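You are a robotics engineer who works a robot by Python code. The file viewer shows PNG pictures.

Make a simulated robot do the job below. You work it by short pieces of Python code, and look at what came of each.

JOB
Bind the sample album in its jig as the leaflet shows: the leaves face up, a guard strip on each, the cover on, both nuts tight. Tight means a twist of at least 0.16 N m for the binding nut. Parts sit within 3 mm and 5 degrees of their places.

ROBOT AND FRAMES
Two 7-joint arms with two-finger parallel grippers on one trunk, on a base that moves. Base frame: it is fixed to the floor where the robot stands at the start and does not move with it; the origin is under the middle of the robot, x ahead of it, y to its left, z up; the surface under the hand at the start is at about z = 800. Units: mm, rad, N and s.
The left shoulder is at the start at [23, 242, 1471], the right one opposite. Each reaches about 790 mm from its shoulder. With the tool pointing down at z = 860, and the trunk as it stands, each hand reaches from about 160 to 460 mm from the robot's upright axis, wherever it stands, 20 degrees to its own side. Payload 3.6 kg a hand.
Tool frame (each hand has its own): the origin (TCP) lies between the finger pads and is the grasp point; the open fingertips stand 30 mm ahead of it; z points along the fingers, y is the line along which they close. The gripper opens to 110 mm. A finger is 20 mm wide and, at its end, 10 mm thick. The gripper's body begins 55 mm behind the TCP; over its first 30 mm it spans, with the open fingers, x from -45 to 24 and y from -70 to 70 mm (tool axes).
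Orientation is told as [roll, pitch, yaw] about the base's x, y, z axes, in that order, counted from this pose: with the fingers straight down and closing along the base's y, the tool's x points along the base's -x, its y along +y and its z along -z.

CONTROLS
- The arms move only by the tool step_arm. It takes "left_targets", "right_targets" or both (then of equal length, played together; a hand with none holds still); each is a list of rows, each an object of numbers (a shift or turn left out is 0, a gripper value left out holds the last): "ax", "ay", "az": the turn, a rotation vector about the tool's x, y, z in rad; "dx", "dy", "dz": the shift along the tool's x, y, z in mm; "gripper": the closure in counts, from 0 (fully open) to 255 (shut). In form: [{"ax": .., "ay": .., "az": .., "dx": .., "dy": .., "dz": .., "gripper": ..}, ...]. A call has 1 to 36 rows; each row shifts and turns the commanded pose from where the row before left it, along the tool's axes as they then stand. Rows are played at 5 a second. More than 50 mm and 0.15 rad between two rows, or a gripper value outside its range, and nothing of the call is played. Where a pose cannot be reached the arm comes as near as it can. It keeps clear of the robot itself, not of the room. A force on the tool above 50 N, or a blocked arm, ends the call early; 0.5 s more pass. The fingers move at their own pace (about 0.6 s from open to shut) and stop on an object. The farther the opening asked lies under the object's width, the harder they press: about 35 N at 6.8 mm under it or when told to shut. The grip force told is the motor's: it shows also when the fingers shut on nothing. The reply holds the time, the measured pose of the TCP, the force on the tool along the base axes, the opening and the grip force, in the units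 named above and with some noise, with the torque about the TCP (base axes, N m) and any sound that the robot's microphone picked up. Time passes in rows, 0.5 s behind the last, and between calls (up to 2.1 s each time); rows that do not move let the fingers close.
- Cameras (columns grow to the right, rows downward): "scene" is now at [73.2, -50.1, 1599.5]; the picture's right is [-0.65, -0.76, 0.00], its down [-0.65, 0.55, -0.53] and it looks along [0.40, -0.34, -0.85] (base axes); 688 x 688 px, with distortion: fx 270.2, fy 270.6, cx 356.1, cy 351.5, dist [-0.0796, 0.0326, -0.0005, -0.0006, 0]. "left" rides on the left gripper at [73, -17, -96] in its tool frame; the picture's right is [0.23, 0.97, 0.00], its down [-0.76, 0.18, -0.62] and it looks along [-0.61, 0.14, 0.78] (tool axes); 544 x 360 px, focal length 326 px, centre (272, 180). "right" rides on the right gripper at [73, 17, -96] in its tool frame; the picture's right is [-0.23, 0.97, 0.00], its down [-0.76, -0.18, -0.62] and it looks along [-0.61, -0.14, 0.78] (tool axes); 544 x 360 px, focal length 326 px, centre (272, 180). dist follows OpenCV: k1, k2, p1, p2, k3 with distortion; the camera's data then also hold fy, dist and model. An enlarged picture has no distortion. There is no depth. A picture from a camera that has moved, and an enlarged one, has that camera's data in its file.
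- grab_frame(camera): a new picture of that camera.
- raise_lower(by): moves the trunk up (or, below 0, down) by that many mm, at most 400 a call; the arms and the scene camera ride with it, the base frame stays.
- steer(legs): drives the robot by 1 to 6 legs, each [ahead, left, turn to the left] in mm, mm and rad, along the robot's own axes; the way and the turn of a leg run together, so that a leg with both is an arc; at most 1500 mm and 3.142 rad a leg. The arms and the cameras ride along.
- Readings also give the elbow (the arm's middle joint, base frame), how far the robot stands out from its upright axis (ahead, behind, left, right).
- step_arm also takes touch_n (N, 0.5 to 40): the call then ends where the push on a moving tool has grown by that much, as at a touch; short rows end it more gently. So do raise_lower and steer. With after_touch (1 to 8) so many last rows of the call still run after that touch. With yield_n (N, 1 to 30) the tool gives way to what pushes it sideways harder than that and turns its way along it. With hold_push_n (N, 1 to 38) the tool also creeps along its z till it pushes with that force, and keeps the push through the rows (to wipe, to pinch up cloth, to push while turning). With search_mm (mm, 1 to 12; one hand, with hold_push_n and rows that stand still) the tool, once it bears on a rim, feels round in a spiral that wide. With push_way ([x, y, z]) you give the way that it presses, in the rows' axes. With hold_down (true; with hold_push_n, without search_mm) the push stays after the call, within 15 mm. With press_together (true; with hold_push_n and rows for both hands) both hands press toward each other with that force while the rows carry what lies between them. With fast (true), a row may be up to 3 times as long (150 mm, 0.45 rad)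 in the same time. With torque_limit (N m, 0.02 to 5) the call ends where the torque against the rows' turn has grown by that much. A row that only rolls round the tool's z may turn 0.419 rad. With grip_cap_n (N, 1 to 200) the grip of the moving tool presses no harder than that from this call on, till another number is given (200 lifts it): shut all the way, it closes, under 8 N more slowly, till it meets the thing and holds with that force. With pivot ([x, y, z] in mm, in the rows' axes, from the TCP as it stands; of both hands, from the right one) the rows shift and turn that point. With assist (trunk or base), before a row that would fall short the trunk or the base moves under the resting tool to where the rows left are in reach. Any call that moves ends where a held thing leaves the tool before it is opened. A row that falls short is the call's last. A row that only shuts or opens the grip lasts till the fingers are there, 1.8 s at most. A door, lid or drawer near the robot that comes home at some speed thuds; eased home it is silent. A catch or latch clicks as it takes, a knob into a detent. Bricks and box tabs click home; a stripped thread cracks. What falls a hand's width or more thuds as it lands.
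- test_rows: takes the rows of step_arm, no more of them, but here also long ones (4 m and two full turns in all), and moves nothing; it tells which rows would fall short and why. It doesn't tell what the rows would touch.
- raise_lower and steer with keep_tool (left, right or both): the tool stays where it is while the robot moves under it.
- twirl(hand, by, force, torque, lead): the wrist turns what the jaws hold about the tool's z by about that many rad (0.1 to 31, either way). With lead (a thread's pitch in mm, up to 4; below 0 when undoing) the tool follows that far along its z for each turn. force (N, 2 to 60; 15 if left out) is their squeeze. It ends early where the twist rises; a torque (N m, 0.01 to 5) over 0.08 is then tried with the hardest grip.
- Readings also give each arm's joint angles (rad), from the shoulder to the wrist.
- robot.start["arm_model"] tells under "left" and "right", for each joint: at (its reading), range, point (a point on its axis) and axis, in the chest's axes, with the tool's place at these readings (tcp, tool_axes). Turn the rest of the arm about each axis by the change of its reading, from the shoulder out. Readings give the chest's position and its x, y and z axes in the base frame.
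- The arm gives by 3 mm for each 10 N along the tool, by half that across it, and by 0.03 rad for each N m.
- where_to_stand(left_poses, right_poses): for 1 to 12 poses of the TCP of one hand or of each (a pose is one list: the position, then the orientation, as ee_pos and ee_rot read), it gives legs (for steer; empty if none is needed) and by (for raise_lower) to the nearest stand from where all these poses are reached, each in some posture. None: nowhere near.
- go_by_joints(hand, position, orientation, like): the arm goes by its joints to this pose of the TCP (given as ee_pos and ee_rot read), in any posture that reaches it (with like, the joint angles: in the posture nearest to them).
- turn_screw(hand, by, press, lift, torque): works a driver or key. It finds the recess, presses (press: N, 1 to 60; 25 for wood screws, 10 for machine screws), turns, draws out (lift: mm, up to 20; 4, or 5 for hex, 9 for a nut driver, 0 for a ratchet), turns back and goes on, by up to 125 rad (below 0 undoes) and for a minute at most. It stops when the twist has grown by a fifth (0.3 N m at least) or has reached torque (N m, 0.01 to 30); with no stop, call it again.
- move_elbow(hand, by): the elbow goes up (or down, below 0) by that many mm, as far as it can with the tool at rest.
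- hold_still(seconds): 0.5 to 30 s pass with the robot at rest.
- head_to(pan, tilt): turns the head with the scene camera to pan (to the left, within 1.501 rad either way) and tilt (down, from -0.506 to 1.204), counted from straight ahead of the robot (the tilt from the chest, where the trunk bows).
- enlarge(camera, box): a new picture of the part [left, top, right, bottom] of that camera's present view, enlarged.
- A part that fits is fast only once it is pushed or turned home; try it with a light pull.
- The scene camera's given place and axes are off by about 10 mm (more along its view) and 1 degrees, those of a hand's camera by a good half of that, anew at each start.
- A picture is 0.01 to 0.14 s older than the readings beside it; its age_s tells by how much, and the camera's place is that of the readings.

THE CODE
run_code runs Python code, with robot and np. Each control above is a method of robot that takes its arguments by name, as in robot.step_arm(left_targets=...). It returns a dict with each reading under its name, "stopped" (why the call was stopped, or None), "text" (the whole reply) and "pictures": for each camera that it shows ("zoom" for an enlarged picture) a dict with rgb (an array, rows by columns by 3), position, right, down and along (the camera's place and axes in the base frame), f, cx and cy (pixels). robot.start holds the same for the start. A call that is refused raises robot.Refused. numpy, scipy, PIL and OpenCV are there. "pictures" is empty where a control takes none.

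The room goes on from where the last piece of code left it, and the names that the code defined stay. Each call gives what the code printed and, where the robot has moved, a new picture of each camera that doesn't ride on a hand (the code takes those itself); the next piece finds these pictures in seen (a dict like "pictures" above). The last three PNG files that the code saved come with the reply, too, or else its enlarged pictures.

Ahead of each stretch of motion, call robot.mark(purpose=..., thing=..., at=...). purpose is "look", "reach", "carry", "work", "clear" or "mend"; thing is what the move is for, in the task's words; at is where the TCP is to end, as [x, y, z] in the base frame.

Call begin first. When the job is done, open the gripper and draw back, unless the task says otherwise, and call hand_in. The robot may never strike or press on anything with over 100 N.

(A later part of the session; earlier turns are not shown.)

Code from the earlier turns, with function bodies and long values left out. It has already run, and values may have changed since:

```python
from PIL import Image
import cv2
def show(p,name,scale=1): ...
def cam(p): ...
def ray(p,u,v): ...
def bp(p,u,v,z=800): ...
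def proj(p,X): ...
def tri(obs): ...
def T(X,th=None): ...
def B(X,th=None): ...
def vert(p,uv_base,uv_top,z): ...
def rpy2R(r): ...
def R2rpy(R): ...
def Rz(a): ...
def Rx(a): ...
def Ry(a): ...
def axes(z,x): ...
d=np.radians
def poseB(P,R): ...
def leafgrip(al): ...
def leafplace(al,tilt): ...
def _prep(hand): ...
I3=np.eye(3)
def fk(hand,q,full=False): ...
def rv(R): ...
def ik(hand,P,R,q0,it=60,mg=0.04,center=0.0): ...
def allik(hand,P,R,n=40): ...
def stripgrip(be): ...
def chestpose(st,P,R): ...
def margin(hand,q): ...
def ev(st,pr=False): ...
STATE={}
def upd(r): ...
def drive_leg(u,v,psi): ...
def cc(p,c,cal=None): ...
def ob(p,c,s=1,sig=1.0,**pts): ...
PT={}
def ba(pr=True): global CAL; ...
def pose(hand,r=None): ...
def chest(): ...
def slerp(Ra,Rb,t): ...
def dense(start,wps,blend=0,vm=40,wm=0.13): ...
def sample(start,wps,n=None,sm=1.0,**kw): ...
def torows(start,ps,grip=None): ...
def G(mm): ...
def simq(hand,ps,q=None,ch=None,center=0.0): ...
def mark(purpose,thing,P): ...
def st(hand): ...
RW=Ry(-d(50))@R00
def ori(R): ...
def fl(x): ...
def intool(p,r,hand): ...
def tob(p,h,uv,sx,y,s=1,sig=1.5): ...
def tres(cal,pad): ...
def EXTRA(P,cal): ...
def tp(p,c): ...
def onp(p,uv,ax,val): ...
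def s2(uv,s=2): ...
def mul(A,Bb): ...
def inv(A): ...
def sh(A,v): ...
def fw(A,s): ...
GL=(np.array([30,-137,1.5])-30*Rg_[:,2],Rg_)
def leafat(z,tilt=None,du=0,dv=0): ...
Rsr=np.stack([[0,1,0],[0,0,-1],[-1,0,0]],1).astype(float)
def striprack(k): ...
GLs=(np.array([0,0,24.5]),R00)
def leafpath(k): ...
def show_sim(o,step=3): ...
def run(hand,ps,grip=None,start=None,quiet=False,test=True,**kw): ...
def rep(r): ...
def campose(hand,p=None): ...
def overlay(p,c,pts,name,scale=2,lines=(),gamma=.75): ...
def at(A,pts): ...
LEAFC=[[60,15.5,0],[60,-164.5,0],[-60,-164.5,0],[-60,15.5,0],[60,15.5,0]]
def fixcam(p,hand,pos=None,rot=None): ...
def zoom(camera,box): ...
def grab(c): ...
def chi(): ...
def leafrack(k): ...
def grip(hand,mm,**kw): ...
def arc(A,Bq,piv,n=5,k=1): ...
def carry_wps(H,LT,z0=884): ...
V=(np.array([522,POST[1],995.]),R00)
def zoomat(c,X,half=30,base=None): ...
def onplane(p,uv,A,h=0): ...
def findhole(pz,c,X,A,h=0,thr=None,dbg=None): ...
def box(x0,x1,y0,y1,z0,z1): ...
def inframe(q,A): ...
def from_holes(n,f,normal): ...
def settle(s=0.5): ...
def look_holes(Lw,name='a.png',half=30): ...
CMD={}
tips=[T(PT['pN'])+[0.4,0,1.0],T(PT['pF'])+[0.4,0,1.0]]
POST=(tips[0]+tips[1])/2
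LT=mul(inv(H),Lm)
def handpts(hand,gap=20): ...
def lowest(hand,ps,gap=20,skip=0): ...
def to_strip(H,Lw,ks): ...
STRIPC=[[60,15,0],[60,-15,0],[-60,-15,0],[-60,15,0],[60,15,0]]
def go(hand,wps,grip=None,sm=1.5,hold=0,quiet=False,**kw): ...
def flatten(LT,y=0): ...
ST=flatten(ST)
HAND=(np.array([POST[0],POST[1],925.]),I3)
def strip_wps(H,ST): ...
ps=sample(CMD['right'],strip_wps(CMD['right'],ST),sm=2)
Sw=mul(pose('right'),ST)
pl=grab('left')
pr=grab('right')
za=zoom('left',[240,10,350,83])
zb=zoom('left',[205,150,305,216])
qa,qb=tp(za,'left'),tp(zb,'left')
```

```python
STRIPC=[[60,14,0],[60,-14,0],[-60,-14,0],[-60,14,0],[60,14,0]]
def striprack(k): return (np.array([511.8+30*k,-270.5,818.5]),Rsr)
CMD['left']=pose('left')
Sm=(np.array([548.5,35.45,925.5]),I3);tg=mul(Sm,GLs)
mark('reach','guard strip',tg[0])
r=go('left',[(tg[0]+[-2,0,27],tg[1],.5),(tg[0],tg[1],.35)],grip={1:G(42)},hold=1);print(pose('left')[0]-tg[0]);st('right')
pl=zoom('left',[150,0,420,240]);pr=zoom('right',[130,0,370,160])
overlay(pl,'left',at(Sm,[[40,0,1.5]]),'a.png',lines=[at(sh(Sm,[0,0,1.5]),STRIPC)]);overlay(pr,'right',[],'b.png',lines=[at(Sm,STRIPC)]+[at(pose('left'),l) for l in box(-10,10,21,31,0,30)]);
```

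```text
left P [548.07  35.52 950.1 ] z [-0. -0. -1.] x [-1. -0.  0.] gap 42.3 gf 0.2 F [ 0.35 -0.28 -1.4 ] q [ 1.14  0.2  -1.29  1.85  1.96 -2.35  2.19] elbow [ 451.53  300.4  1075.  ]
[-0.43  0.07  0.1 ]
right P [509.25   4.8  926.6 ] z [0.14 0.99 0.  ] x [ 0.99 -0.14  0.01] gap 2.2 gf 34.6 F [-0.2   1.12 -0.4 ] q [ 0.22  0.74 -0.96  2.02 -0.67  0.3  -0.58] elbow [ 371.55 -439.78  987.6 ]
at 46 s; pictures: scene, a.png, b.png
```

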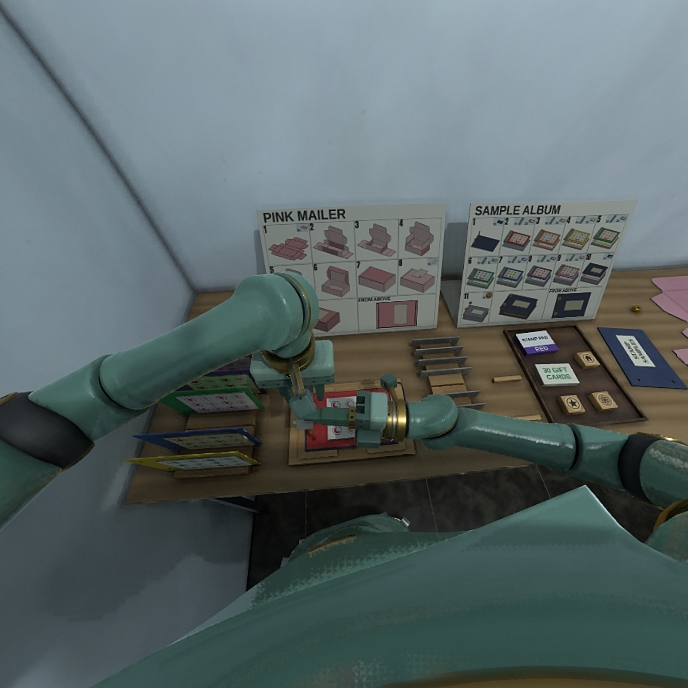

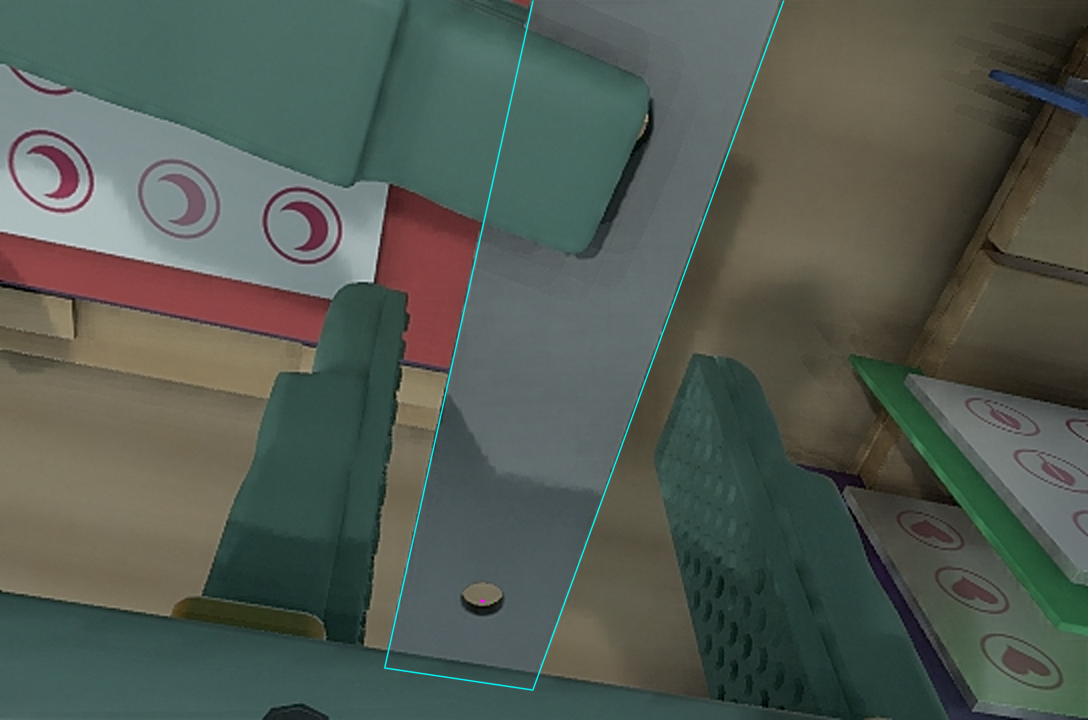

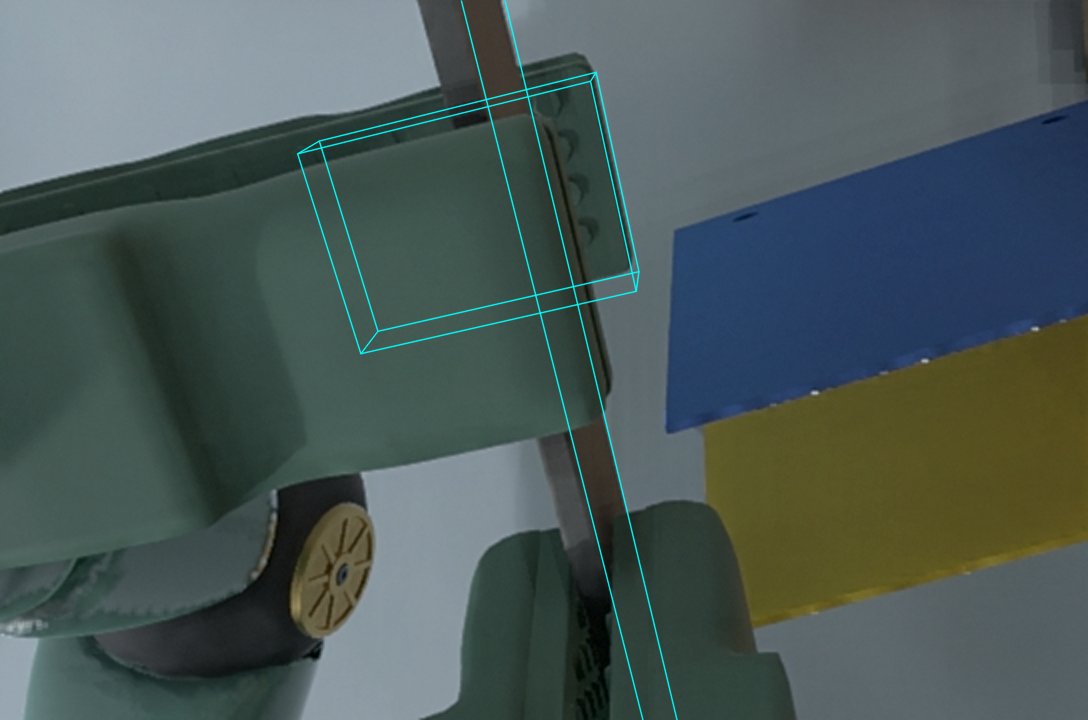

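```python
def both(psL,psR,gL=None,gR=None,test=True,**kw):
    n=max(len(psL),len(psR));psL=list(psL)+[psL[-1] if psL else CMD['left']]*(n-len(psL));psR=list(psR)+[psR[-1] if psR else CMD['right']]*(n-len(psR))
    a=torows(CMD['left'],psL,gL);b=torows(CMD['right'],psR,gR)
    if test:
        t=robot.test_rows(left_targets=a,right_targets=b)['text']
        if 'every row is in reach' not in t or 'short' in t: raise RuntimeError(t)
    r=upd(robot.step_arm(left_targets=a,right_targets=b,**kw));rep(r)
    CMD['left'],CMD['right']=(psL[-1],psR[-1]) if not r['stopped'] else (pose('left'),pose('right'))
    st('left');st('right');return r
r=grip('left',0);st('right')
assert 24<STATE['left_finger_gap']<29
SL=inv(GLs)
mark('carry','guard strip',[POST[0],POST[1],871+24.5])
tgL=mul((POST+[0,0,7],I3),GLs)
psR=[CMD['right']]+sample(CMD['right'],[fw(CMD['right'],-90)],sm=1.5)
psL=[CMD['left']]*3+sample(CMD['left'],[(tgL[0],tgL[1],.5)],sm=1.5)+[tgL]
r=both(psL,psR,gR={0:G(19)})
pl=zoom('left',[150,0,420,240]);Sw=mul(pose('left'),SL)
overlay(pl,'left',list(at(Sw,[[40,0,1.5],[-40,0,1.5]]))+tips,'a.png',lines=[at(sh(Sw,[0,0,1.5]),STRIPC)]);pr=grab('right');overlay(pr,'right',tips,'b.png',lines=[at(Sw,STRIPC)]);
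```

```text
left P [548.65  35.24 950.4 ] z [-0. -0. -1.] x [-1.  0.  0.] gap 26.8 gf 34.6 F [ 0.01 -1.21 -0.2 ] q [ 1.14  0.2  -1.29  1.85  1.96 -2.35  2.18] elbow [ 451.51  301.16 1072.3 ]
right P [508.42   3.97 927.5 ] z [0.14 0.99 0.  ] x [ 0.99 -0.14  0.  ] gap 2.2 gf 35.3 F [ 0.22 -0.23 -1.3 ] q [ 0.22  0.75 -0.96  2.02 -0.67  0.3  -0.58] elbow [ 371.55 -439.78  987.6 ]
left P [546.81  35.15 896.3 ] z [-0. -0. -1.] x [-1. -0.  0.] gap 26.8 gf 35.2 F [-0.53  0.42  0.4 ] q [ 0.98  0.19 -1.27  1.79  1.75 -2.29  2.05] elbow [ 426.12  291.01 1031.6 ]
right P [496.34 -85.11 925.6 ] z [0.14 0.99 0.  ] x [ 0.99 -0.14  0.  ] gap 19.1 gf 0.0 F [ 0.72  0.12 -0.1 ] q [-0.07  0.94 -0.68  2.08 -0.58  0.56 -0.78] elbow [ 319.42 -498.62 1025.5 ]
at 49 s; pictures: scene, a.png, b.png
```

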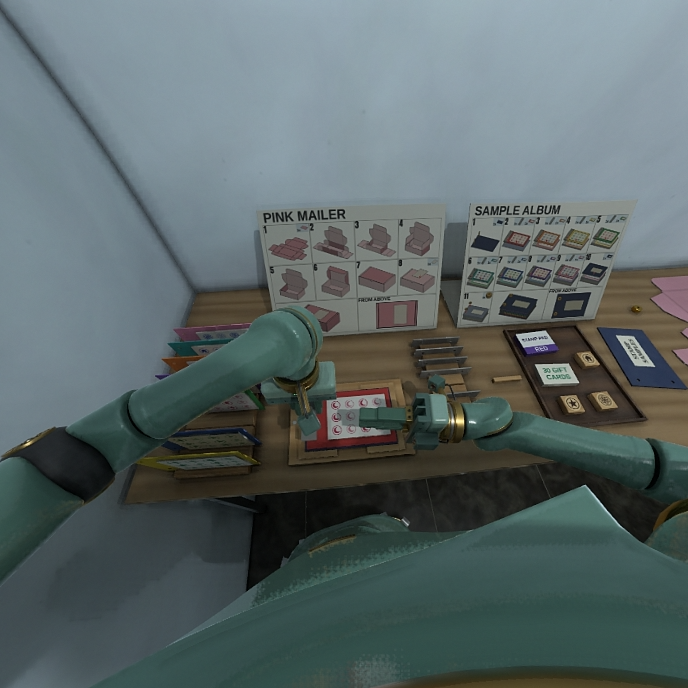

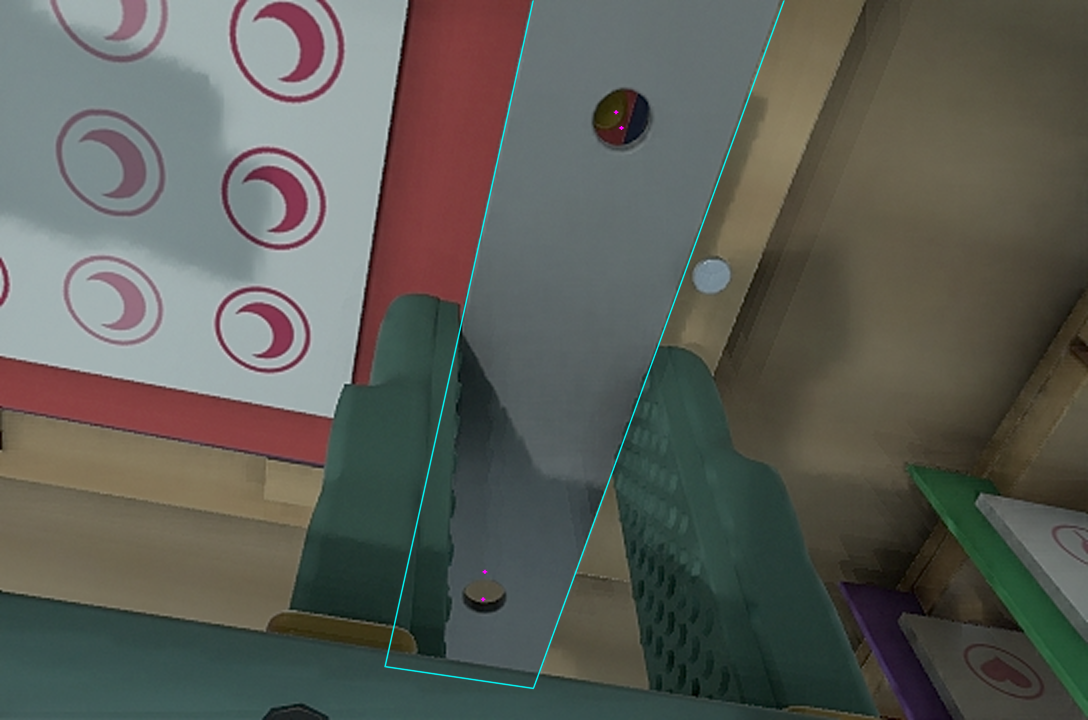

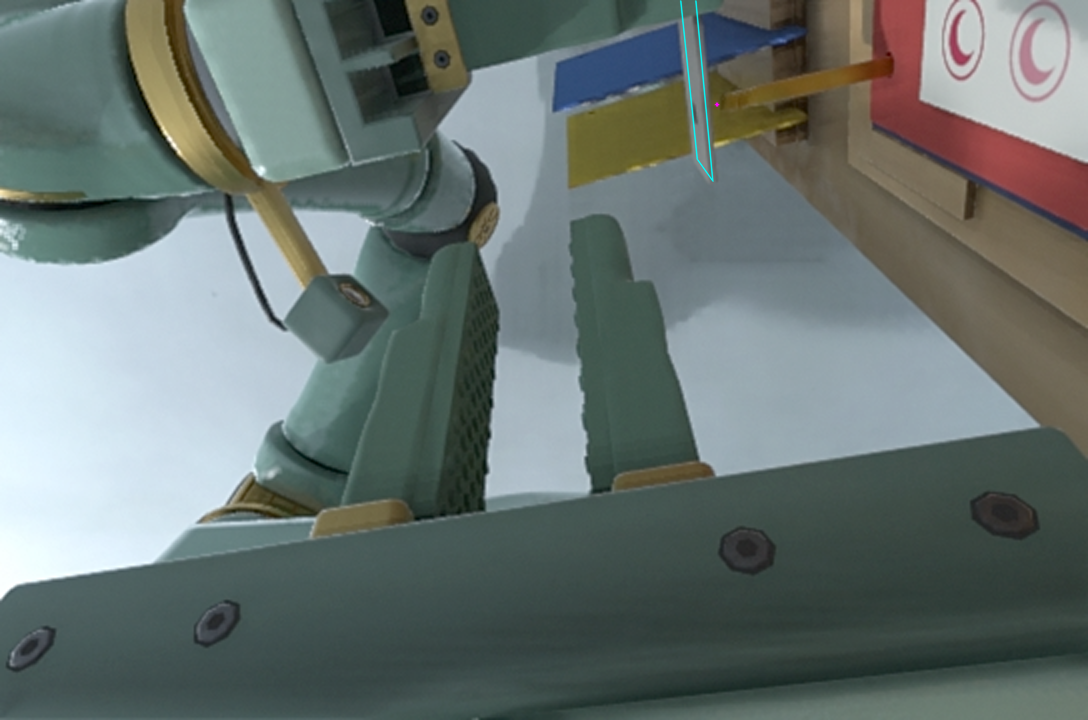

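```python
SCREW=T(PT['sL'])+[0.4,0,0]
def findscrew(base=None):
    z_=zoomat('left',SCREW,30,base);q=tp(z_,'left');u,v=proj(q,SCREW)[0];k=q['f']/((SCREW-q['position'])@q['along'])
    im=cv2.GaussianBlur(z_['rgb'].astype(np.float32),(0,0),1);dd=np.log(im[...,2]+8)-np.log(im[...,0]+8)
    yy,xx=np.mgrid[:360,:544];rr=np.hypot(xx-u,yy-v)/k
    lo=np.median(dd[(rr>6)&(rr<7.5)]);hi=np.percentile(dd[rr<4],80);m=((dd>(lo+hi)/2)&(rr<7.5)).astype(np.uint8)
    cs=cv2.findContours(m,cv2.RETR_EXTERNAL,cv2.CHAIN_APPROX_NONE)[0];cn=cv2.convexHull(max(cs,key=cv2.contourArea))[:,0].astype(float)
    Q=onplane(q,cn,(SCREW,I3));ce,rad=cv2.minEnclosingCircle(Q[:,:2].astype(np.float32));ex=cv2.minAreaRect(Q[:,:2].astype(np.float32))[1]
    return np.array([ce[0]-SCREW[0],ce[1]-SCREW[1],0]),np.round(ex,1)
print('screw seen off by',findscrew())
def hole_px(name='a.png',Sw=None,half=30):
    hn,hf=at(Sw,[[-40,0,0],[40,0,0]]);base=grab('left');return zoomat('left',hn,half,base),zoomat('left',hf,half,base)
hA,hB,zA,zB=look_holes(Sw)
print(Sw[0]-POST)
```

```text
screw seen off by (array([-0.08, -0.82,  0.  ]), array([7.5, 7.6]))
holes-posts [-0.8  -0.98  6.02] [ 0.92 -7.13  5.96] spacing 81.84 [6.72 4.49] [17.64  3.59]
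[-0.1  -0.26  5.99]
at 49 s; pictures: a.png
```

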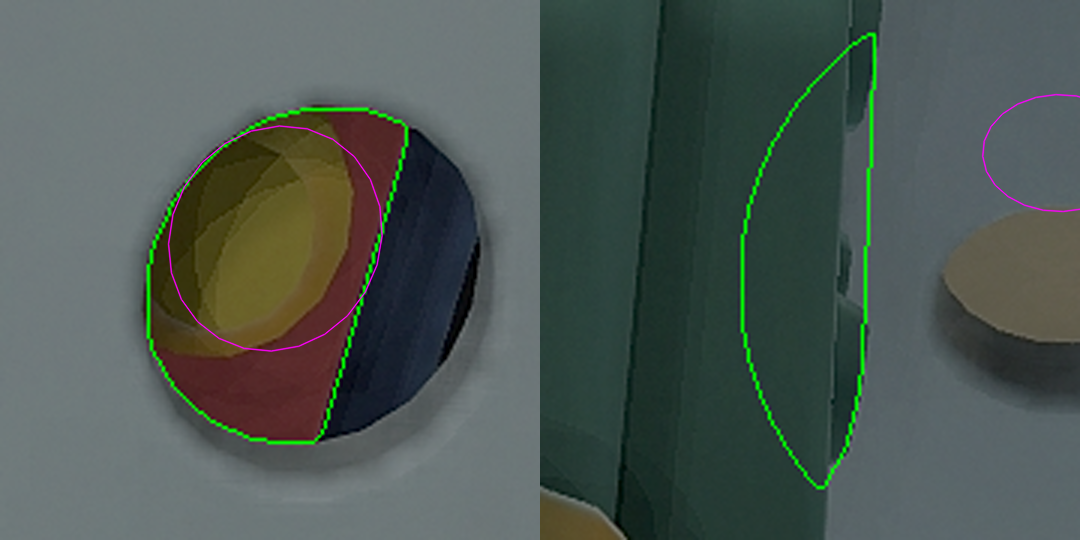

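```python
from scipy.ndimage import map_coordinates
def fithole(pz,c,X,A,t,D=7.0,rng_=3.5,dbg=None):
    q=tp(pz,c);im=np.log(cv2.GaussianBlur(pz['rgb'].astype(np.float32),(0,0),.8)+10)
    n=A[1][:,2];dd=X-q['position'];dl=A[1].T@dd;s=dl[:2]/abs(dl[2])*t/2      # in the mid-plane the two rims show as circles at +s and -s
    th=np.linspace(0,2*np.pi,72,endpoint=False);N=np.stack([np.cos(th),np.sin(th)],1)
    P=np.r_[s+N*D/2,-s+N*D/2];NN=np.r_[N,N];ok=np.r_[np.linalg.norm(P[:72]+s,axis=1)<=D/2,np.linalg.norm(P[72:]-s,axis=1)<=D/2];P=P[ok];NN=NN[ok]
    def score(C):
        def smp(e):
            Q=(C[:,None,:]+P+e*NN).reshape(-1,2);uv=proj(q,X+Q@A[1][:,:2].T)
            return np.stack([map_coordinates(im[...,k],[uv[:,1],uv[:,0]],order=1,mode='nearest') for k in range(3)],1).reshape(len(C),-1,3)
        return np.sqrt(np.linalg.norm(smp(-.22)-smp(.22),axis=2)).mean(1)
    best=np.zeros(2)
    for r_,stp in((rng_,.2),(.3,.04)):
        g_=np.arange(-r_,r_+1e-6,stp);C=best+np.stack(np.meshgrid(g_,g_),-1).reshape(-1,2);sc=score(C);best=C[sc.argmax()]
    Xc=X+A[1][:,:2]@best
    if dbg is not None:
        o=(255*(pz['rgb']/255.)**.7).astype(np.uint8);dbg.append((o,proj(q,Xc+P@A[1][:,:2].T)))
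    return Xc,proj(q,Xc)[0],round(float(sc.max()),2),q
def look_holes(Lw,t,name='a.png',half=30,useScrew=True):
    hn,hf=at(Lw,[[-40,0,0],[40,0,0]]);base=grab('left')
    off,ex=findscrew(base) if useScrew else (np.zeros(3),0)
    zA=zoomat('left',hn,half,base);zB=zoomat('left',hf,half,base);dbg=[]
    a=fithole(zA,'left',hn,Lw,t,dbg=dbg);b=fithole(zB,'left',hf,Lw,t,dbg=dbg)
    print('screw off',off,ex,'| holes-posts',a[0]-off-tips[0],b[0]-off-tips[1],'spacing',np.linalg.norm(a[0]-b[0]).round(2),a[2],b[2])
    out=[]
    for z_,t_,(im,ol),h_ in((zA,tips[0],dbg[0],a),(zB,tips[1],dbg[1],b)):
        u,v=np.round(h_[1]).astype(int);u=int(np.clip(u,90,544-90));v=int(np.clip(v,90,360-90))
        cr=cv2.resize(im[v-90:v+90,u-90:u+90],None,fx=2.5,fy=2.5,interpolation=cv2.INTER_CUBIC)
        uv=(proj(tp(z_,'left'),[t_+off+[2*np.cos(x),2*np.sin(x),0] for x in np.linspace(0,6.283,25)])-[u-90,v-90]+.5)*2.5-.5
        cv2.polylines(cr,[np.round(uv*16).astype(np.int32)],False,(255,0,255),1,cv2.LINE_AA,4)
        for x in (ol-[u-90,v-90]+.5)*2.5-.5: cv2.circle(cr,(int(x[0]*16),int(x[1]*16)),16,(0,255,0),-1,cv2.LINE_AA,4)
        out.append(cr)
    Image.fromarray(np.hstack(out)).save(name)
    return a[0],b[0],off
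hA,hB,off=look_holes(Sw,3)
```

```text
screw off [-0.08 -0.81  0.  ] [7.5 7.6] | holes-posts [-0.91  0.47  6.02] [0.11 0.93 5.95] spacing 80.92 1.06 0.58
at 49 s; pictures: a.png
```

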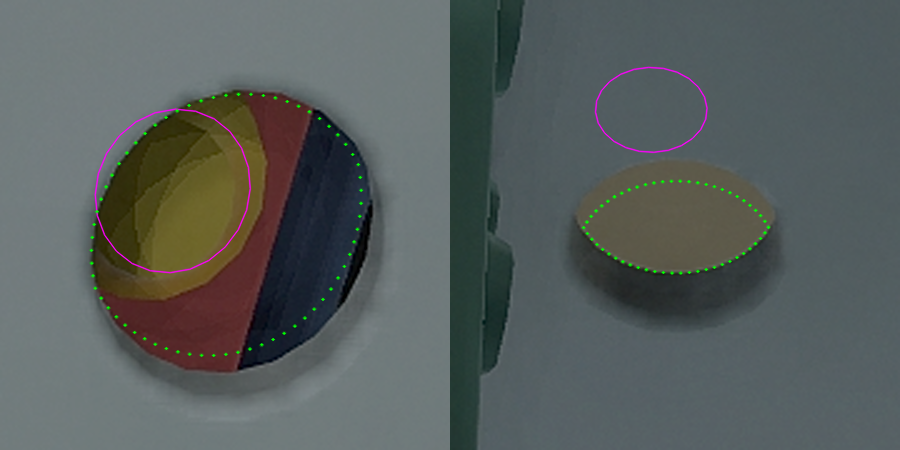

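```python
def look_holes(Lw,t,D=7.0,name='a.png',half=30,useScrew=True):
    hn,hf=at(Lw,[[-40,0,0],[40,0,0]]);base=grab('left')
    off,ex=findscrew(base) if useScrew else (np.zeros(3),0)
    zA=zoomat('left',hn,half,base);zB=zoomat('left',hf,half,base);dbg=[]
    a=fithole(zA,'left',hn,Lw,t,D,dbg=dbg);b=fithole(zB,'left',hf,Lw,t,D,dbg=dbg)
    print('screw off',off,ex,'| holes-posts',a[0]-off-tips[0],b[0]-off-tips[1],'spacing',np.linalg.norm(a[0]-b[0]).round(2),a[2],b[2])
    out=[]
    for z_,t_,(im,ol),h_ in((zA,tips[0],dbg[0],a),(zB,tips[1],dbg[1],b)):
        u,v=np.round(h_[1]).astype(int);u=int(np.clip(u,90,544-90));v=int(np.clip(v,90,360-90))
        cr=cv2.resize(im[v-90:v+90,u-90:u+90],None,fx=2,fy=2,interpolation=cv2.INTER_CUBIC)
        uv=(proj(tp(z_,'left'),[t_+off+[2*np.cos(x),2*np.sin(x),0] for x in np.linspace(0,6.283,25)])-[u-90,v-90]+.5)*2-.5
        cv2.polylines(cr,[np.round(uv*16).astype(np.int32)],False,(255,0,255),1,cv2.LINE_AA,4)
        for x in (ol-[u-90,v-90]+.5)*2-.5: cv2.circle(cr,(int(x[0]*16),int(x[1]*16)),16,(0,255,0),-1,cv2.LINE_AA,4)
        out.append(cr)
    Image.fromarray(np.hstack(out)).save(name)
    return a[0],b[0],off
hA,hB,off=look_holes(Sw,2.3,7.2)
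def fix_height(hA,hB,c):
    """slide both hole centres along their rays till they are 80 apart"""
    k=80/np.linalg.norm(hB-hA);return c+(hA-c)*k,c+(hB-c)*k
c=tp(grab('left'),'left')['position'];print([x-off-t for x,t in zip(fix_height(hA,hB,c),tips)])
```

```text
screw off [-0.08 -0.81  0.  ] [7.5 7.6] | holes-posts [-0.87  0.71  6.02] [-0.33  0.81  5.95] spacing 80.44 1.33 0.75
[array([-1.04,  0.57,  6.72]), array([-0.93,  0.68,  6.65])]
at 49 s; pictures: a.png
```

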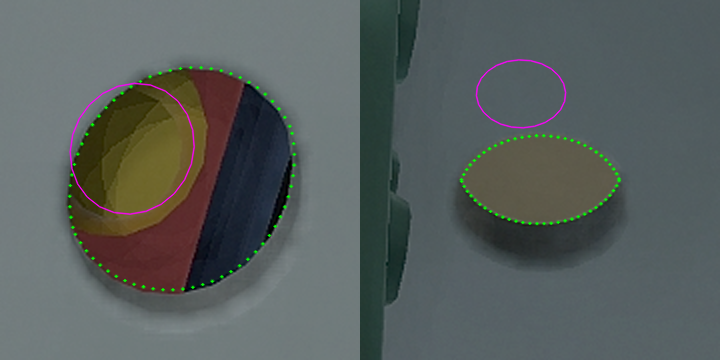

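```python
a,b=fix_height(hA,hB,c);e=(a+b)/2-off-POST;yaw=np.arctan2((b-a)[1],(b-a)[0]);print(e,yaw)
C0=CMD['left'];t1=(C0[0]-[e[0],e[1],2.5],Rz(-yaw)@C0[1]);drop=e[2]+POST[2]-820.5
t2=(C0[0]-[e[0],e[1],14],t1[1]);t3=(C0[0]-[e[0],e[1],drop],t1[1])
mark('carry','guard strip',t3[0])
r=go('left',[(t1[0],t1[1],.05),(t2[0],t2[1],.1),(t3[0],t3[1],.12)],sm=1,touch_n=9);print(t3[0],STATE['left_torque'])
pl=zoom('left',[150,0,420,240]);show(pl,'a.png',2);pr=zoom('right',[290,0,544,168]);show(pr,'b.png',2)
```

```text
[-0.98  0.62  6.68] 0.0029835814094355665
left P [546.95  33.67 845.7 ] z [-0. -0. -1.] x [-1.  0.  0.] gap 26.8 gf 35.0 F [ 0.03 -0.76  1.2 ] q [ 0.86  0.17 -1.26  1.69  1.53 -2.17  1.87] elbow [ 404.4   281.25 1006.5 ]
[547.87  34.75 845.32] [0.01, 0.06, 0.02]
at 52 s; pictures: scene, a.png, b.png
```

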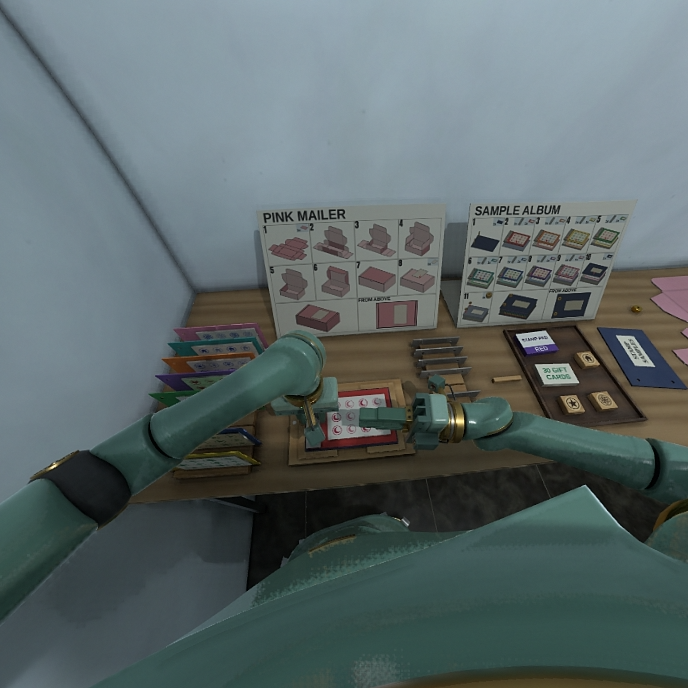

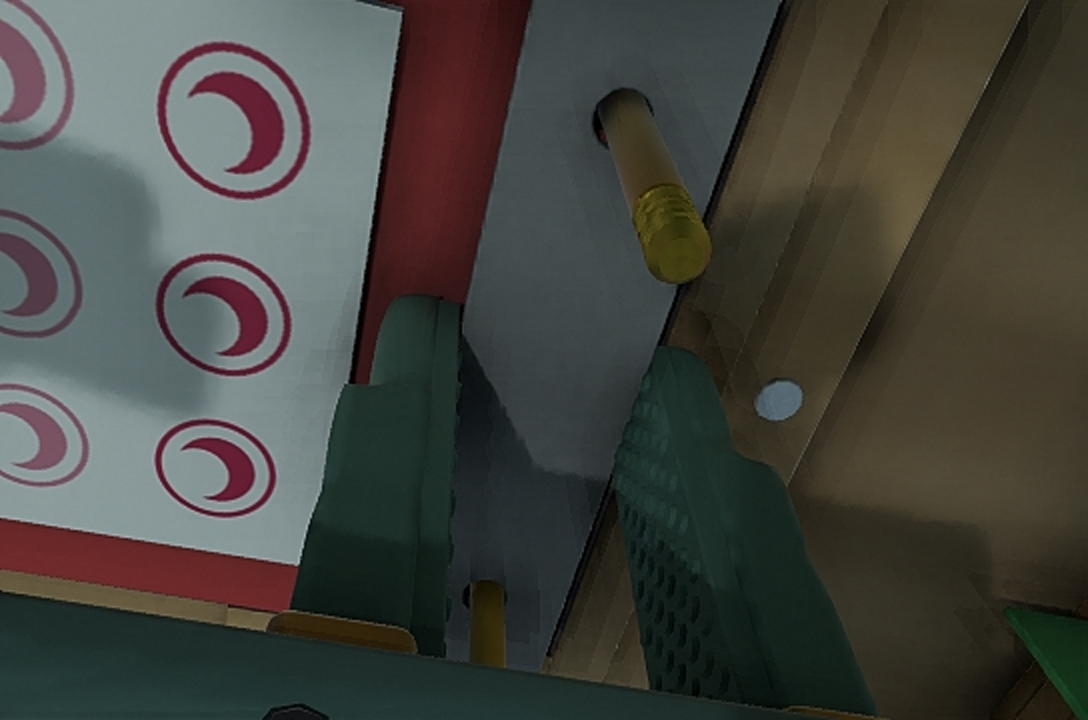

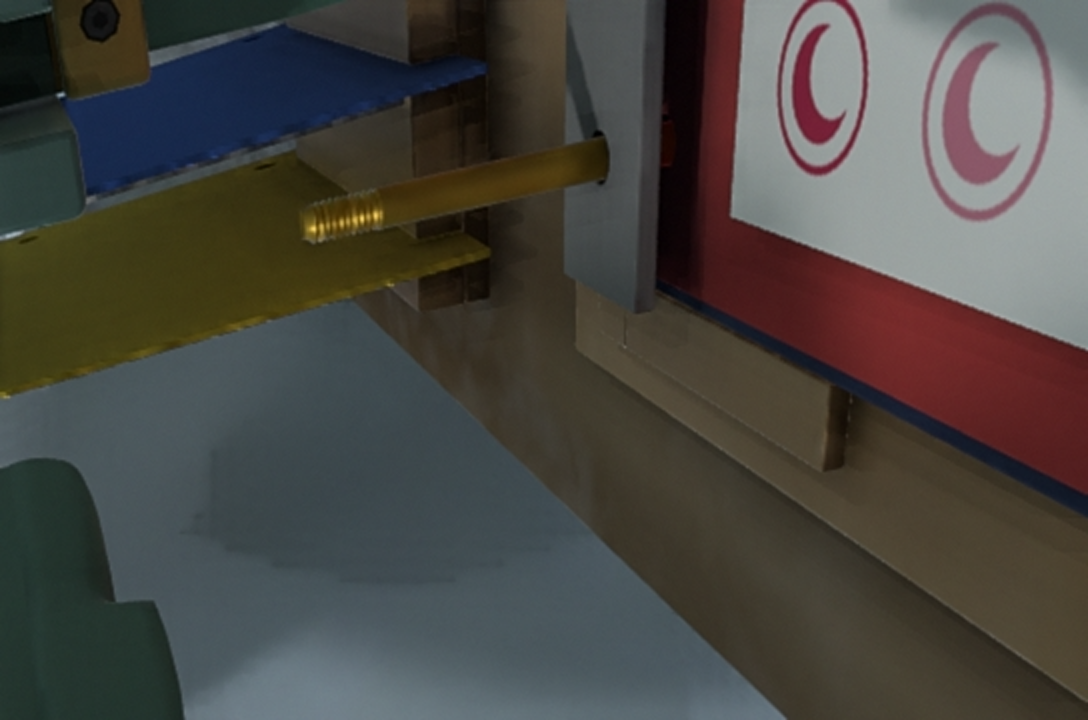

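```python
from scipy.spatial import cKDTree
def boxpts(x0,x1,y0,y1,z0,z1,s=9):
    gx,gy,gz=[np.linspace(a,b,max(2,int(np.ceil(abs(b-a)/s))+1)) for a,b in((x0,x1),(y0,y1),(z0,z1))]
    P=np.stack(np.meshgrid(gx,gy,gz,indexing='ij'),-1);m=np.ones(P.shape[:3],bool);m[1:-1,1:-1,1:-1]=False
    return P[m]
def cloud(hand,gap=20,fingers=True):
    s=1 if hand=='right' else -1;g=gap/2;L=[]
    if fingers:
        for y in(-1,1): L+=[boxpts(-10,10,y*g,y*(g+10),5,30,6),boxpts(-11,11,y*g,y*(g+17),-55,5)]
    L+=[boxpts(-24,24,-58,58,-112,-55),boxpts(-46,-24,-16,16,-108,-58),boxpts(55,100,17*s-22,17*s+22,-128,-86)]
    L+=[np.array([[r*np.cos(t),r*np.sin(t),z] for z,r in((-120,40),(-135,42),(-150,45),(-165,55),(-180,62),(-200,62),(-220,55),(-240,35)) for t in np.arange(0,6.28,.25)])]
    return np.concatenate(L)
def boxdist(P,b):
    lo=np.array(b[0::2]);hi=np.array(b[1::2]);return np.linalg.norm(np.maximum(0,np.maximum(lo-P,P-hi)),axis=1).min()
LEFT_IN={0,1,3,4,5,6,7};STRIPS_IN={0,1,2,4,5,6,7};STACK=[815.5]
def obstacles(skip_leaf=None,skip_strip=None):
    O={'posts':None,'table':[410,1000,-1900,395,700,802],'jig':[461,632,-165,85,800,812],'stack':[485,609,-131,52,800,STACK[0]],'srack':[495,740,-311,-230,800,814],'lrack':[445,760,150,290,800,816],'wall':[0,1000,392,500,0,2000]}
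    del O['posts']
    for i,t in enumerate(tips): O['post%d'%i]=[t[0]-3,t[0]+3,t[1]-3,t[1]+3,800,866]
    for k in LEFT_IN:
        if k!=skip_leaf: O['leaf%d'%k]=[456+38.05*k,470+38.05*k,139,321,800,925]
    for k in STRIPS_IN:
        if k!=skip_strip: O['strip%d'%k]=[510+30*k,514+30*k,-331,-210,800,833]
    for i in range(6): O['leaflet%d'%i]=[768+22*i,1000,-800,135,800,800+47*(i+1)]
    return O
def check(psL,psR,gL=40,gR=19,heldR=None,heldL=None,**kw):
    n=max(len(psL),len(psR));psL=list(psL)+[psL[-1] if psL else CMD['left']]*(n-len(psL));psR=list(psR)+[psR[-1] if psR else CMD['right']]*(n-len(psR))
    cl,cr=cloud('left',gL),cloud('right',gR);O=obstacles(**kw)
    if heldR is not None: cr=np.r_[cr,heldR]
    if heldL is not None: cl=np.r_[cl,heldL]
    hh=[];ol=[];orr=[]
    for a,b in zip(psL,psR):
        A,Bq=at(a,cl),at(b,cr);hh.append(cKDTree(A).query(Bq)[0].min())
        ol.append(min((round(boxdist(A,v)),k) for k,v in O.items()));orr.append(min((round(boxdist(Bq,v)),k) for k,v in O.items()))
    print('hands',np.round(hh).astype(int).tolist());print('left',' '.join('%d:%s'%x for x in ol if x[0]<25));print('right',' '.join('%d:%s'%x for x in orr if x[0]<25))
    return min(hh)
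Wp=(np.array([680,50,1165.]),RW)
def left_away():
    C0=CMD['left'];return [C0]+sample(C0,[(C0[0]+[0,0,30],C0[1],.7),(np.array([C0[0][0]+5,C0[0][1],985]),C0[1]),Wp],sm=2)
def right_to_leaf(k,wait=3):
    g=mul(leafrack(k),inv((LTN[0],LTN[1])));C0=CMD['right']
    mid=(np.array([g[0][0],-40,955]),g[1]);pre=fw(g,-48)
    w=arc(C0,mid,[0,0,0],3)+[pre,(g[0],g[1],.45)]
    return g,[C0]*wait+sample(C0,w,sm=2)
LTN=inv(GL)
psL=left_away();g,psR=right_to_leaf(5,wait=1);print(len(psL),len(psR))
check(psL,psR,36,19,skip_leaf=5)
o=simq('left',psL);print([int(x[3][1]) for x in o],max(x[1] for x in o))
```

```text
14 23
hands [37, 35, 31, 29, 45, 47, 54, 72, 96, 122, 140, 143, 146, 141, 129, 112, 92, 84, 81, 84, 90, 95, 96]
left 0:stack 7:stack
right 8:leaf4 8:leaf4 1:leaf4 1:leaf4
[284, 285, 288, 293, 297, 301, 303, 304, 304, 303, 300, 295, 292, 292] 0.016220175147034794
at 52 s; pictures: none, as the robot has not moved
```

```python
_ob0=obstacles
def obstacles(skip_leaf=None,skip_strip=None):
    O=_ob0(skip_leaf,skip_strip)
    for k in list(O):
        if k.startswith('leaf') and k[4].isdigit():
            b=O.pop(k)
            for i in range(4): O[k+'abcd'[i]]=[b[0]+2.3*i,b[0]+8+2.3*i,b[2],b[3],895-30*i,925-30*i]
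    return O
mark('reach','orange leaf',g[0])
psR=psR+[psR[-1]]
r=both(psL,psR,gL={0:G(37),8:G(44)});print(pose('right')[0]-g[0])
pz=zoom('right',[180,0,420,200])
overlay(pz,'right',[],'b.png',lines=[at(leafrack(k),LEAFC) for k in(5,)]);zs=zoom('scene',[280,365,410,475]);show(zs,'a.png')
```

```text
left P [ 682.4    49.43 1163.7 ] z [ 0.76 -0.   -0.64] x [-0.64  0.   -0.76] gap 43.8 gf 0.0 F [ 0.48 -0.33  0.2 ] q [ 1.35  0.15 -1.04  1.95  1.36 -2.34  1.95] elbow [ 483.74  294.87 1141.8 ]
right P [652.45 137.67 905.  ] z [ 0.03  0.94 -0.33] x [-0.08  0.34  0.94] gap 19.1 gf 0.2 F [ 0.44 -0.23  0.2 ] q [ 0.81  0.31 -1.12  1.41 -1.62  0.59 -1.24] elbow [ 504.9  -291.32 1005.9 ]
[ 2.08 -1.64  0.78]
at 57 s; pictures: scene, b.png, a.png
```

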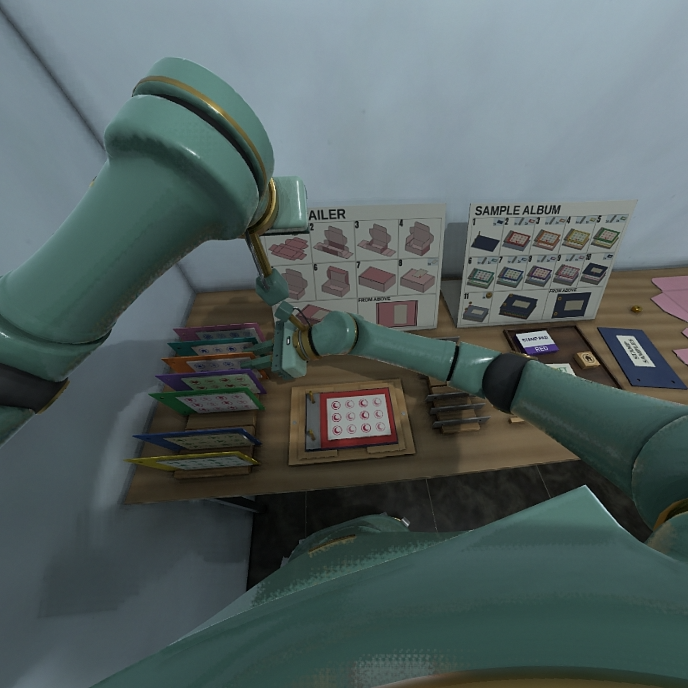

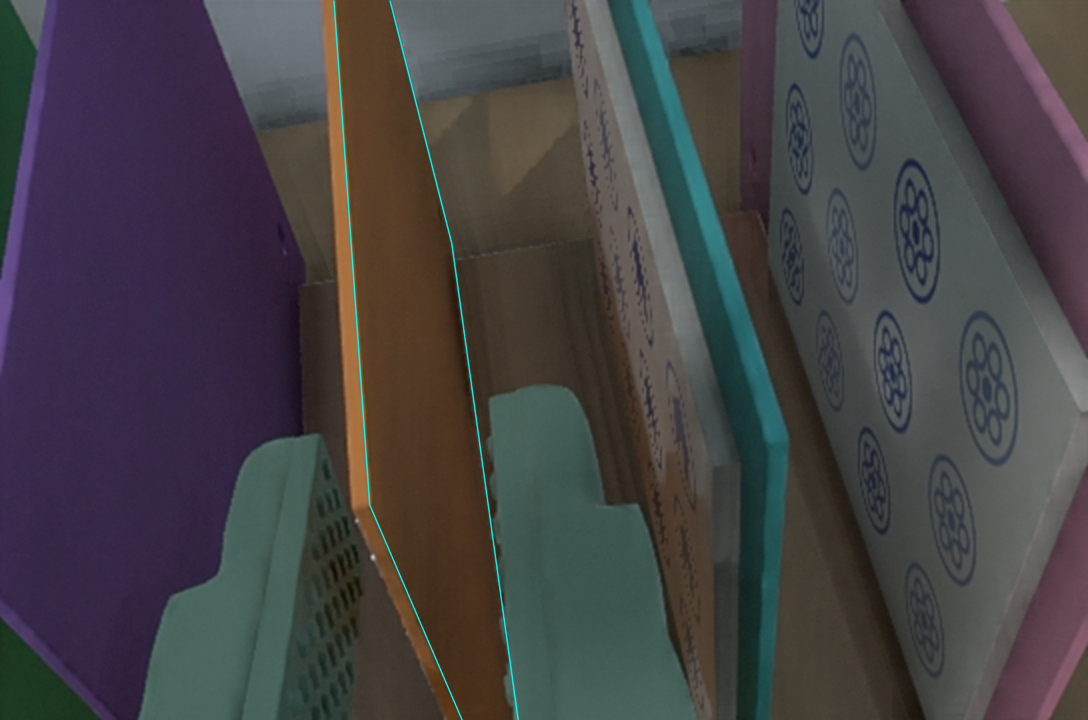

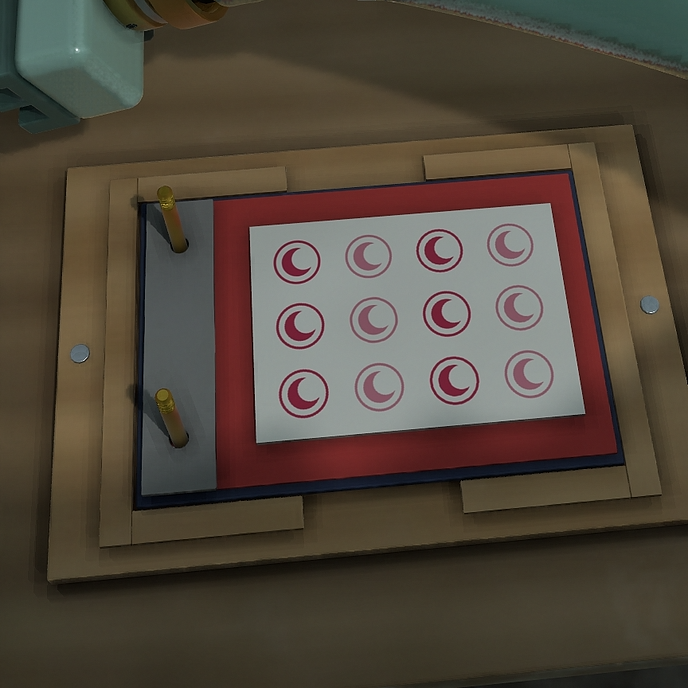

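```python
LTF=LT   # as found for the red leaf at the posts
def pinch(hand,dP=(0,0,0)):
    C0=CMD[hand];t=sh(C0,dP);r=run(hand,[t,t,t],grip={0:255},start=C0,test=False);CMD[hand]=t;return r
LEAFPTS=boxpts(-60,60,-165,15,-1,4,12)
def carry_wps(H,LT,z0):
    up=mul(H,LT)[1][:,0]
    a=sh(H,up*30);b0=(a[0]+[0,-70,48],a[1]);b=(a[0]+[0,-195,52],a[1]);c=mul(leafat(z0+14,d(9)),inv(LT));e=mul(leafat(z0,d(9)),inv(LT))
    return [(a[0],a[1],.6),b0,b]+arc(b,c,at(LT,[-60,15,0])[0])+[(e[0],e[1],.25)]
def plan_carry(k,LT,lag=9):
    psR=sample(CMD['right'],carry_wps(CMD['right'],LT,POST[2]+9),sm=2);mv=sample(CMD['left'],[V],sm=2)
    psL=[CMD['left']]*(len(psR)-lag+2)+mv
    psR=psR+[psR[-1]]*(len(psL)-len(psR)+1);psL=psL+[psL[-1]]
    print(len(psR));m=check(psL,psR,44,4,heldR=at(LT,LEAFPTS),skip_leaf=k)
    return psL,psR,m
r=pinch('right',[-2.5,0,0]);LEFT_IN.discard(5)
LT=(LTF[0].copy(),LTF[1].copy());print(mul(inv(pose('right')),leafrack(5))[0],LT[0])
psL,psR,m=plan_carry(5,LT)
```

```text
right P [647.71 139.31 906.7 ] z [ 0.02  0.94 -0.34] x [-0.07  0.34  0.94] gap 4.2 gf 35.1 F [-2.08  0.9   0.6 ] q [ 0.82  0.32 -1.13  1.42 -1.62  0.59 -1.23] elbow [ 502.56 -289.88 1004.8 ]
[ 15.9    4.95 169.92] [ 20.61   2.37 170.24]
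26
hands [91, 76, 53, 40, 42, 66, 97, 117, 125, 131, 137, 145, 154, 162, 172, 183, 188, 180, 165, 153, 141, 125, 103, 87, 80, 80]
left 
right 0:lrack 11:leaf4a 20:leaf4a 24:post1 24:post1 24:post0 23:post0 22:post0 16:post0 10:post0 7:post0 7:post0 7:post0 7:post0
at 59 s; pictures: scene
```

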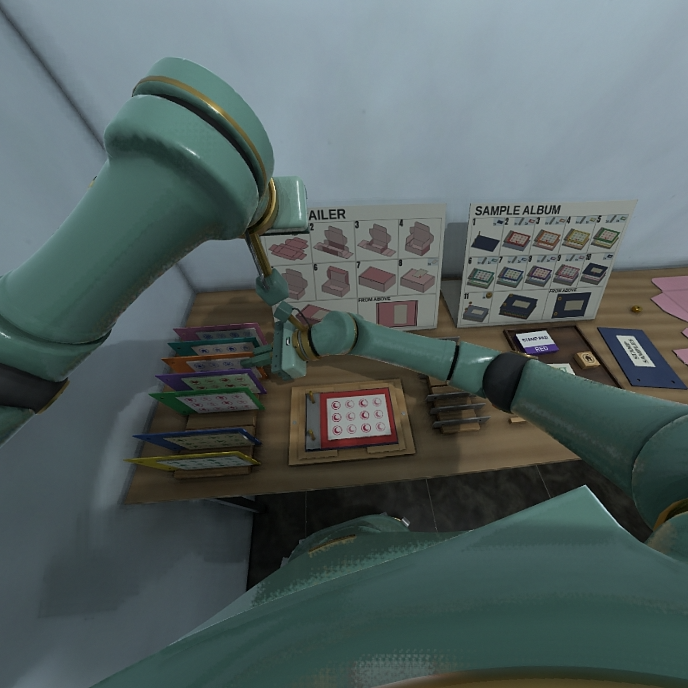

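```python
def measure_leaf(name='a.png'):
    global LT
    H=pose('right');Lw=mul(H,LT)
    hA,hB,off=look_holes(Lw,1.4,7.1,name);c=tp(grab('left'),'left')['position'];a,b=fix_height(hA,hB,c)
    e=(a+b)/2-off-POST;yaw=np.arctan2((b-a)[1],(b-a)[0])-np.arctan2(*(tips[1]-tips[0])[[1,0]])
    print('leaf-posts',e,'yaw mrad',round(yaw*1000,1),'by readings',Lw[0]-POST)
    return e,yaw,Lw
mark('carry','orange leaf',psR[-1][0])
r=both(psL,psR)
e,yaw,Lw=measure_leaf()
zF=zoomat('right',tips[0],30);overlay(zF,'right',[tips[0],at(Lw,[-40,0,-.8])[0]],'b.png',1.5,lines=[at(Lw,LEAFC)]);
```

```text
left P [522.15  34.5  994.  ] z [-0.  0. -1.] x [-1. -0.  0.] gap 43.8 gf 0.1 F [ 0.39 -0.37 -1.1 ] q [ 1.3   0.23 -1.35  1.98  2.12 -2.32  2.34] elbow [ 472.11  313.05 1118.7 ]
right P [ 586.76 -129.93  901.2 ] z [-0.34  0.93 -0.13] x [ 0.94  0.33 -0.04] gap 3.9 gf 35.1 F [-0.18  0.14 -1.6 ] q [ 0.62  0.92 -1.05  1.51 -0.94  1.37 -0.72] elbow [ 443.27 -464.76 1053.3 ]
screw off [-0.04 -0.53  0.  ] [7.5 7.6] | holes-posts [ 1.02 -0.73  9.8 ] [ 0.53 -0.91 10.28] spacing 79.4 1.07 0.69
leaf-posts [ 1.5  -0.64  8.37] yaw mrad -2.2 by readings [ 1.92 -0.02  9.84]
at 64 s; pictures: scene, a.png, b.png
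```

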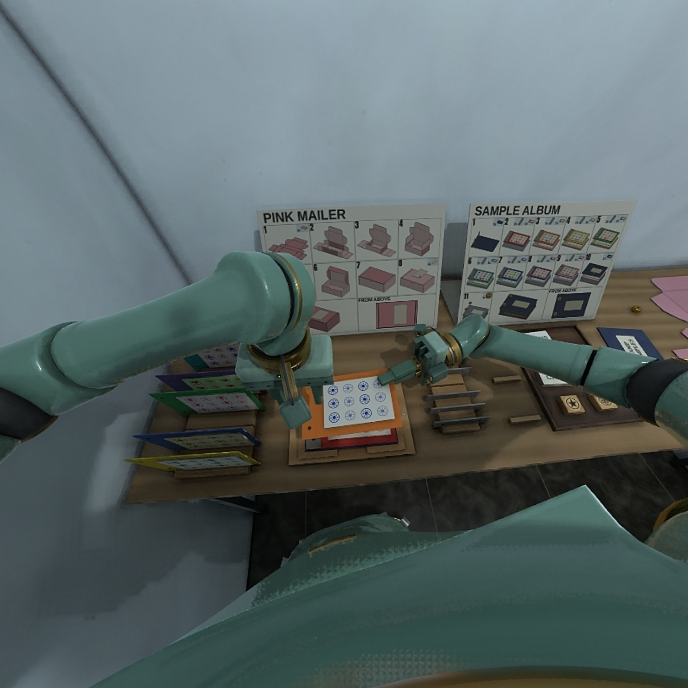

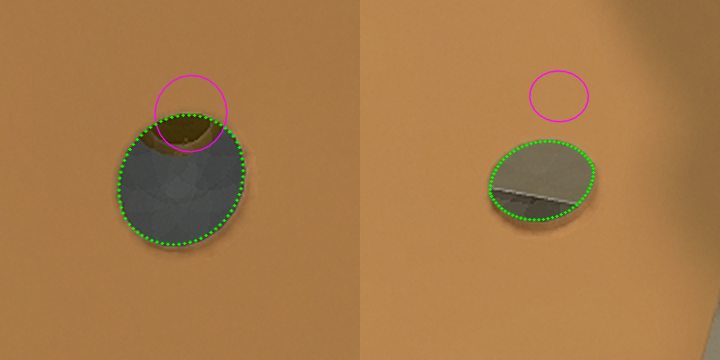

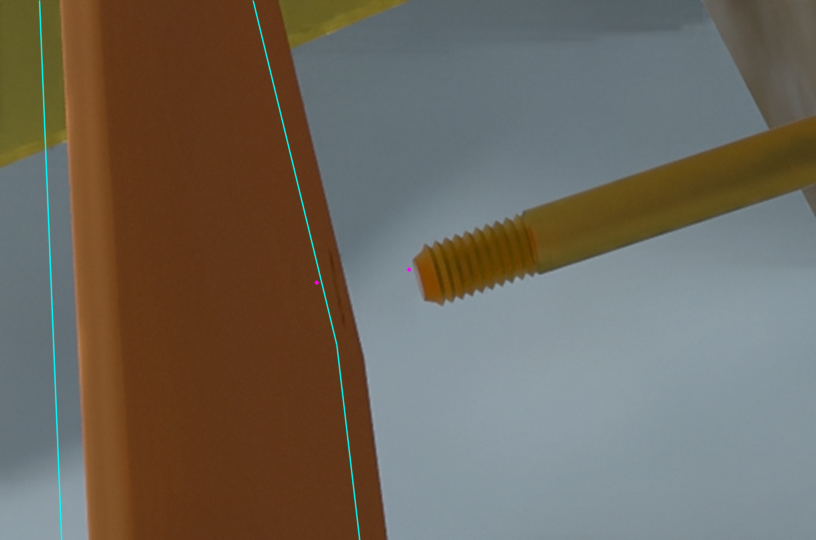

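```python
def nudge(hand,e,yaw,to_h,piv,speed=.07,hold=1):
    C0=CMD[hand];c=at(C0,piv)[0];R=Rz(-yaw)@C0[1];c2=c-[e[0],e[1],e[2]-to_h]
    return go(hand,[(c2-R@np.array(piv,float),R,speed)],sm=1,hold=hold,quiet=True)
r=nudge('right',[1.6,-0.2,9.0],yaw,3,LT[0])
e,yaw,Lw=measure_leaf()
zF=zoomat('right',tips[0],30);overlay(zF,'right',[],'b.png',1.5);
```

```text
screw off [-0.17 -0.51  0.  ] [7.7 7.5] | holes-posts [-0.2  -0.08  3.88] [-0.77 -0.22  4.34] spacing 79.32 1.15 0.8
leaf-posts [0.33 0.07 2.17] yaw mrad -1.7 by readings [1.13 0.49 3.94]
at 65 s; pictures: scene, a.png, b.png
```

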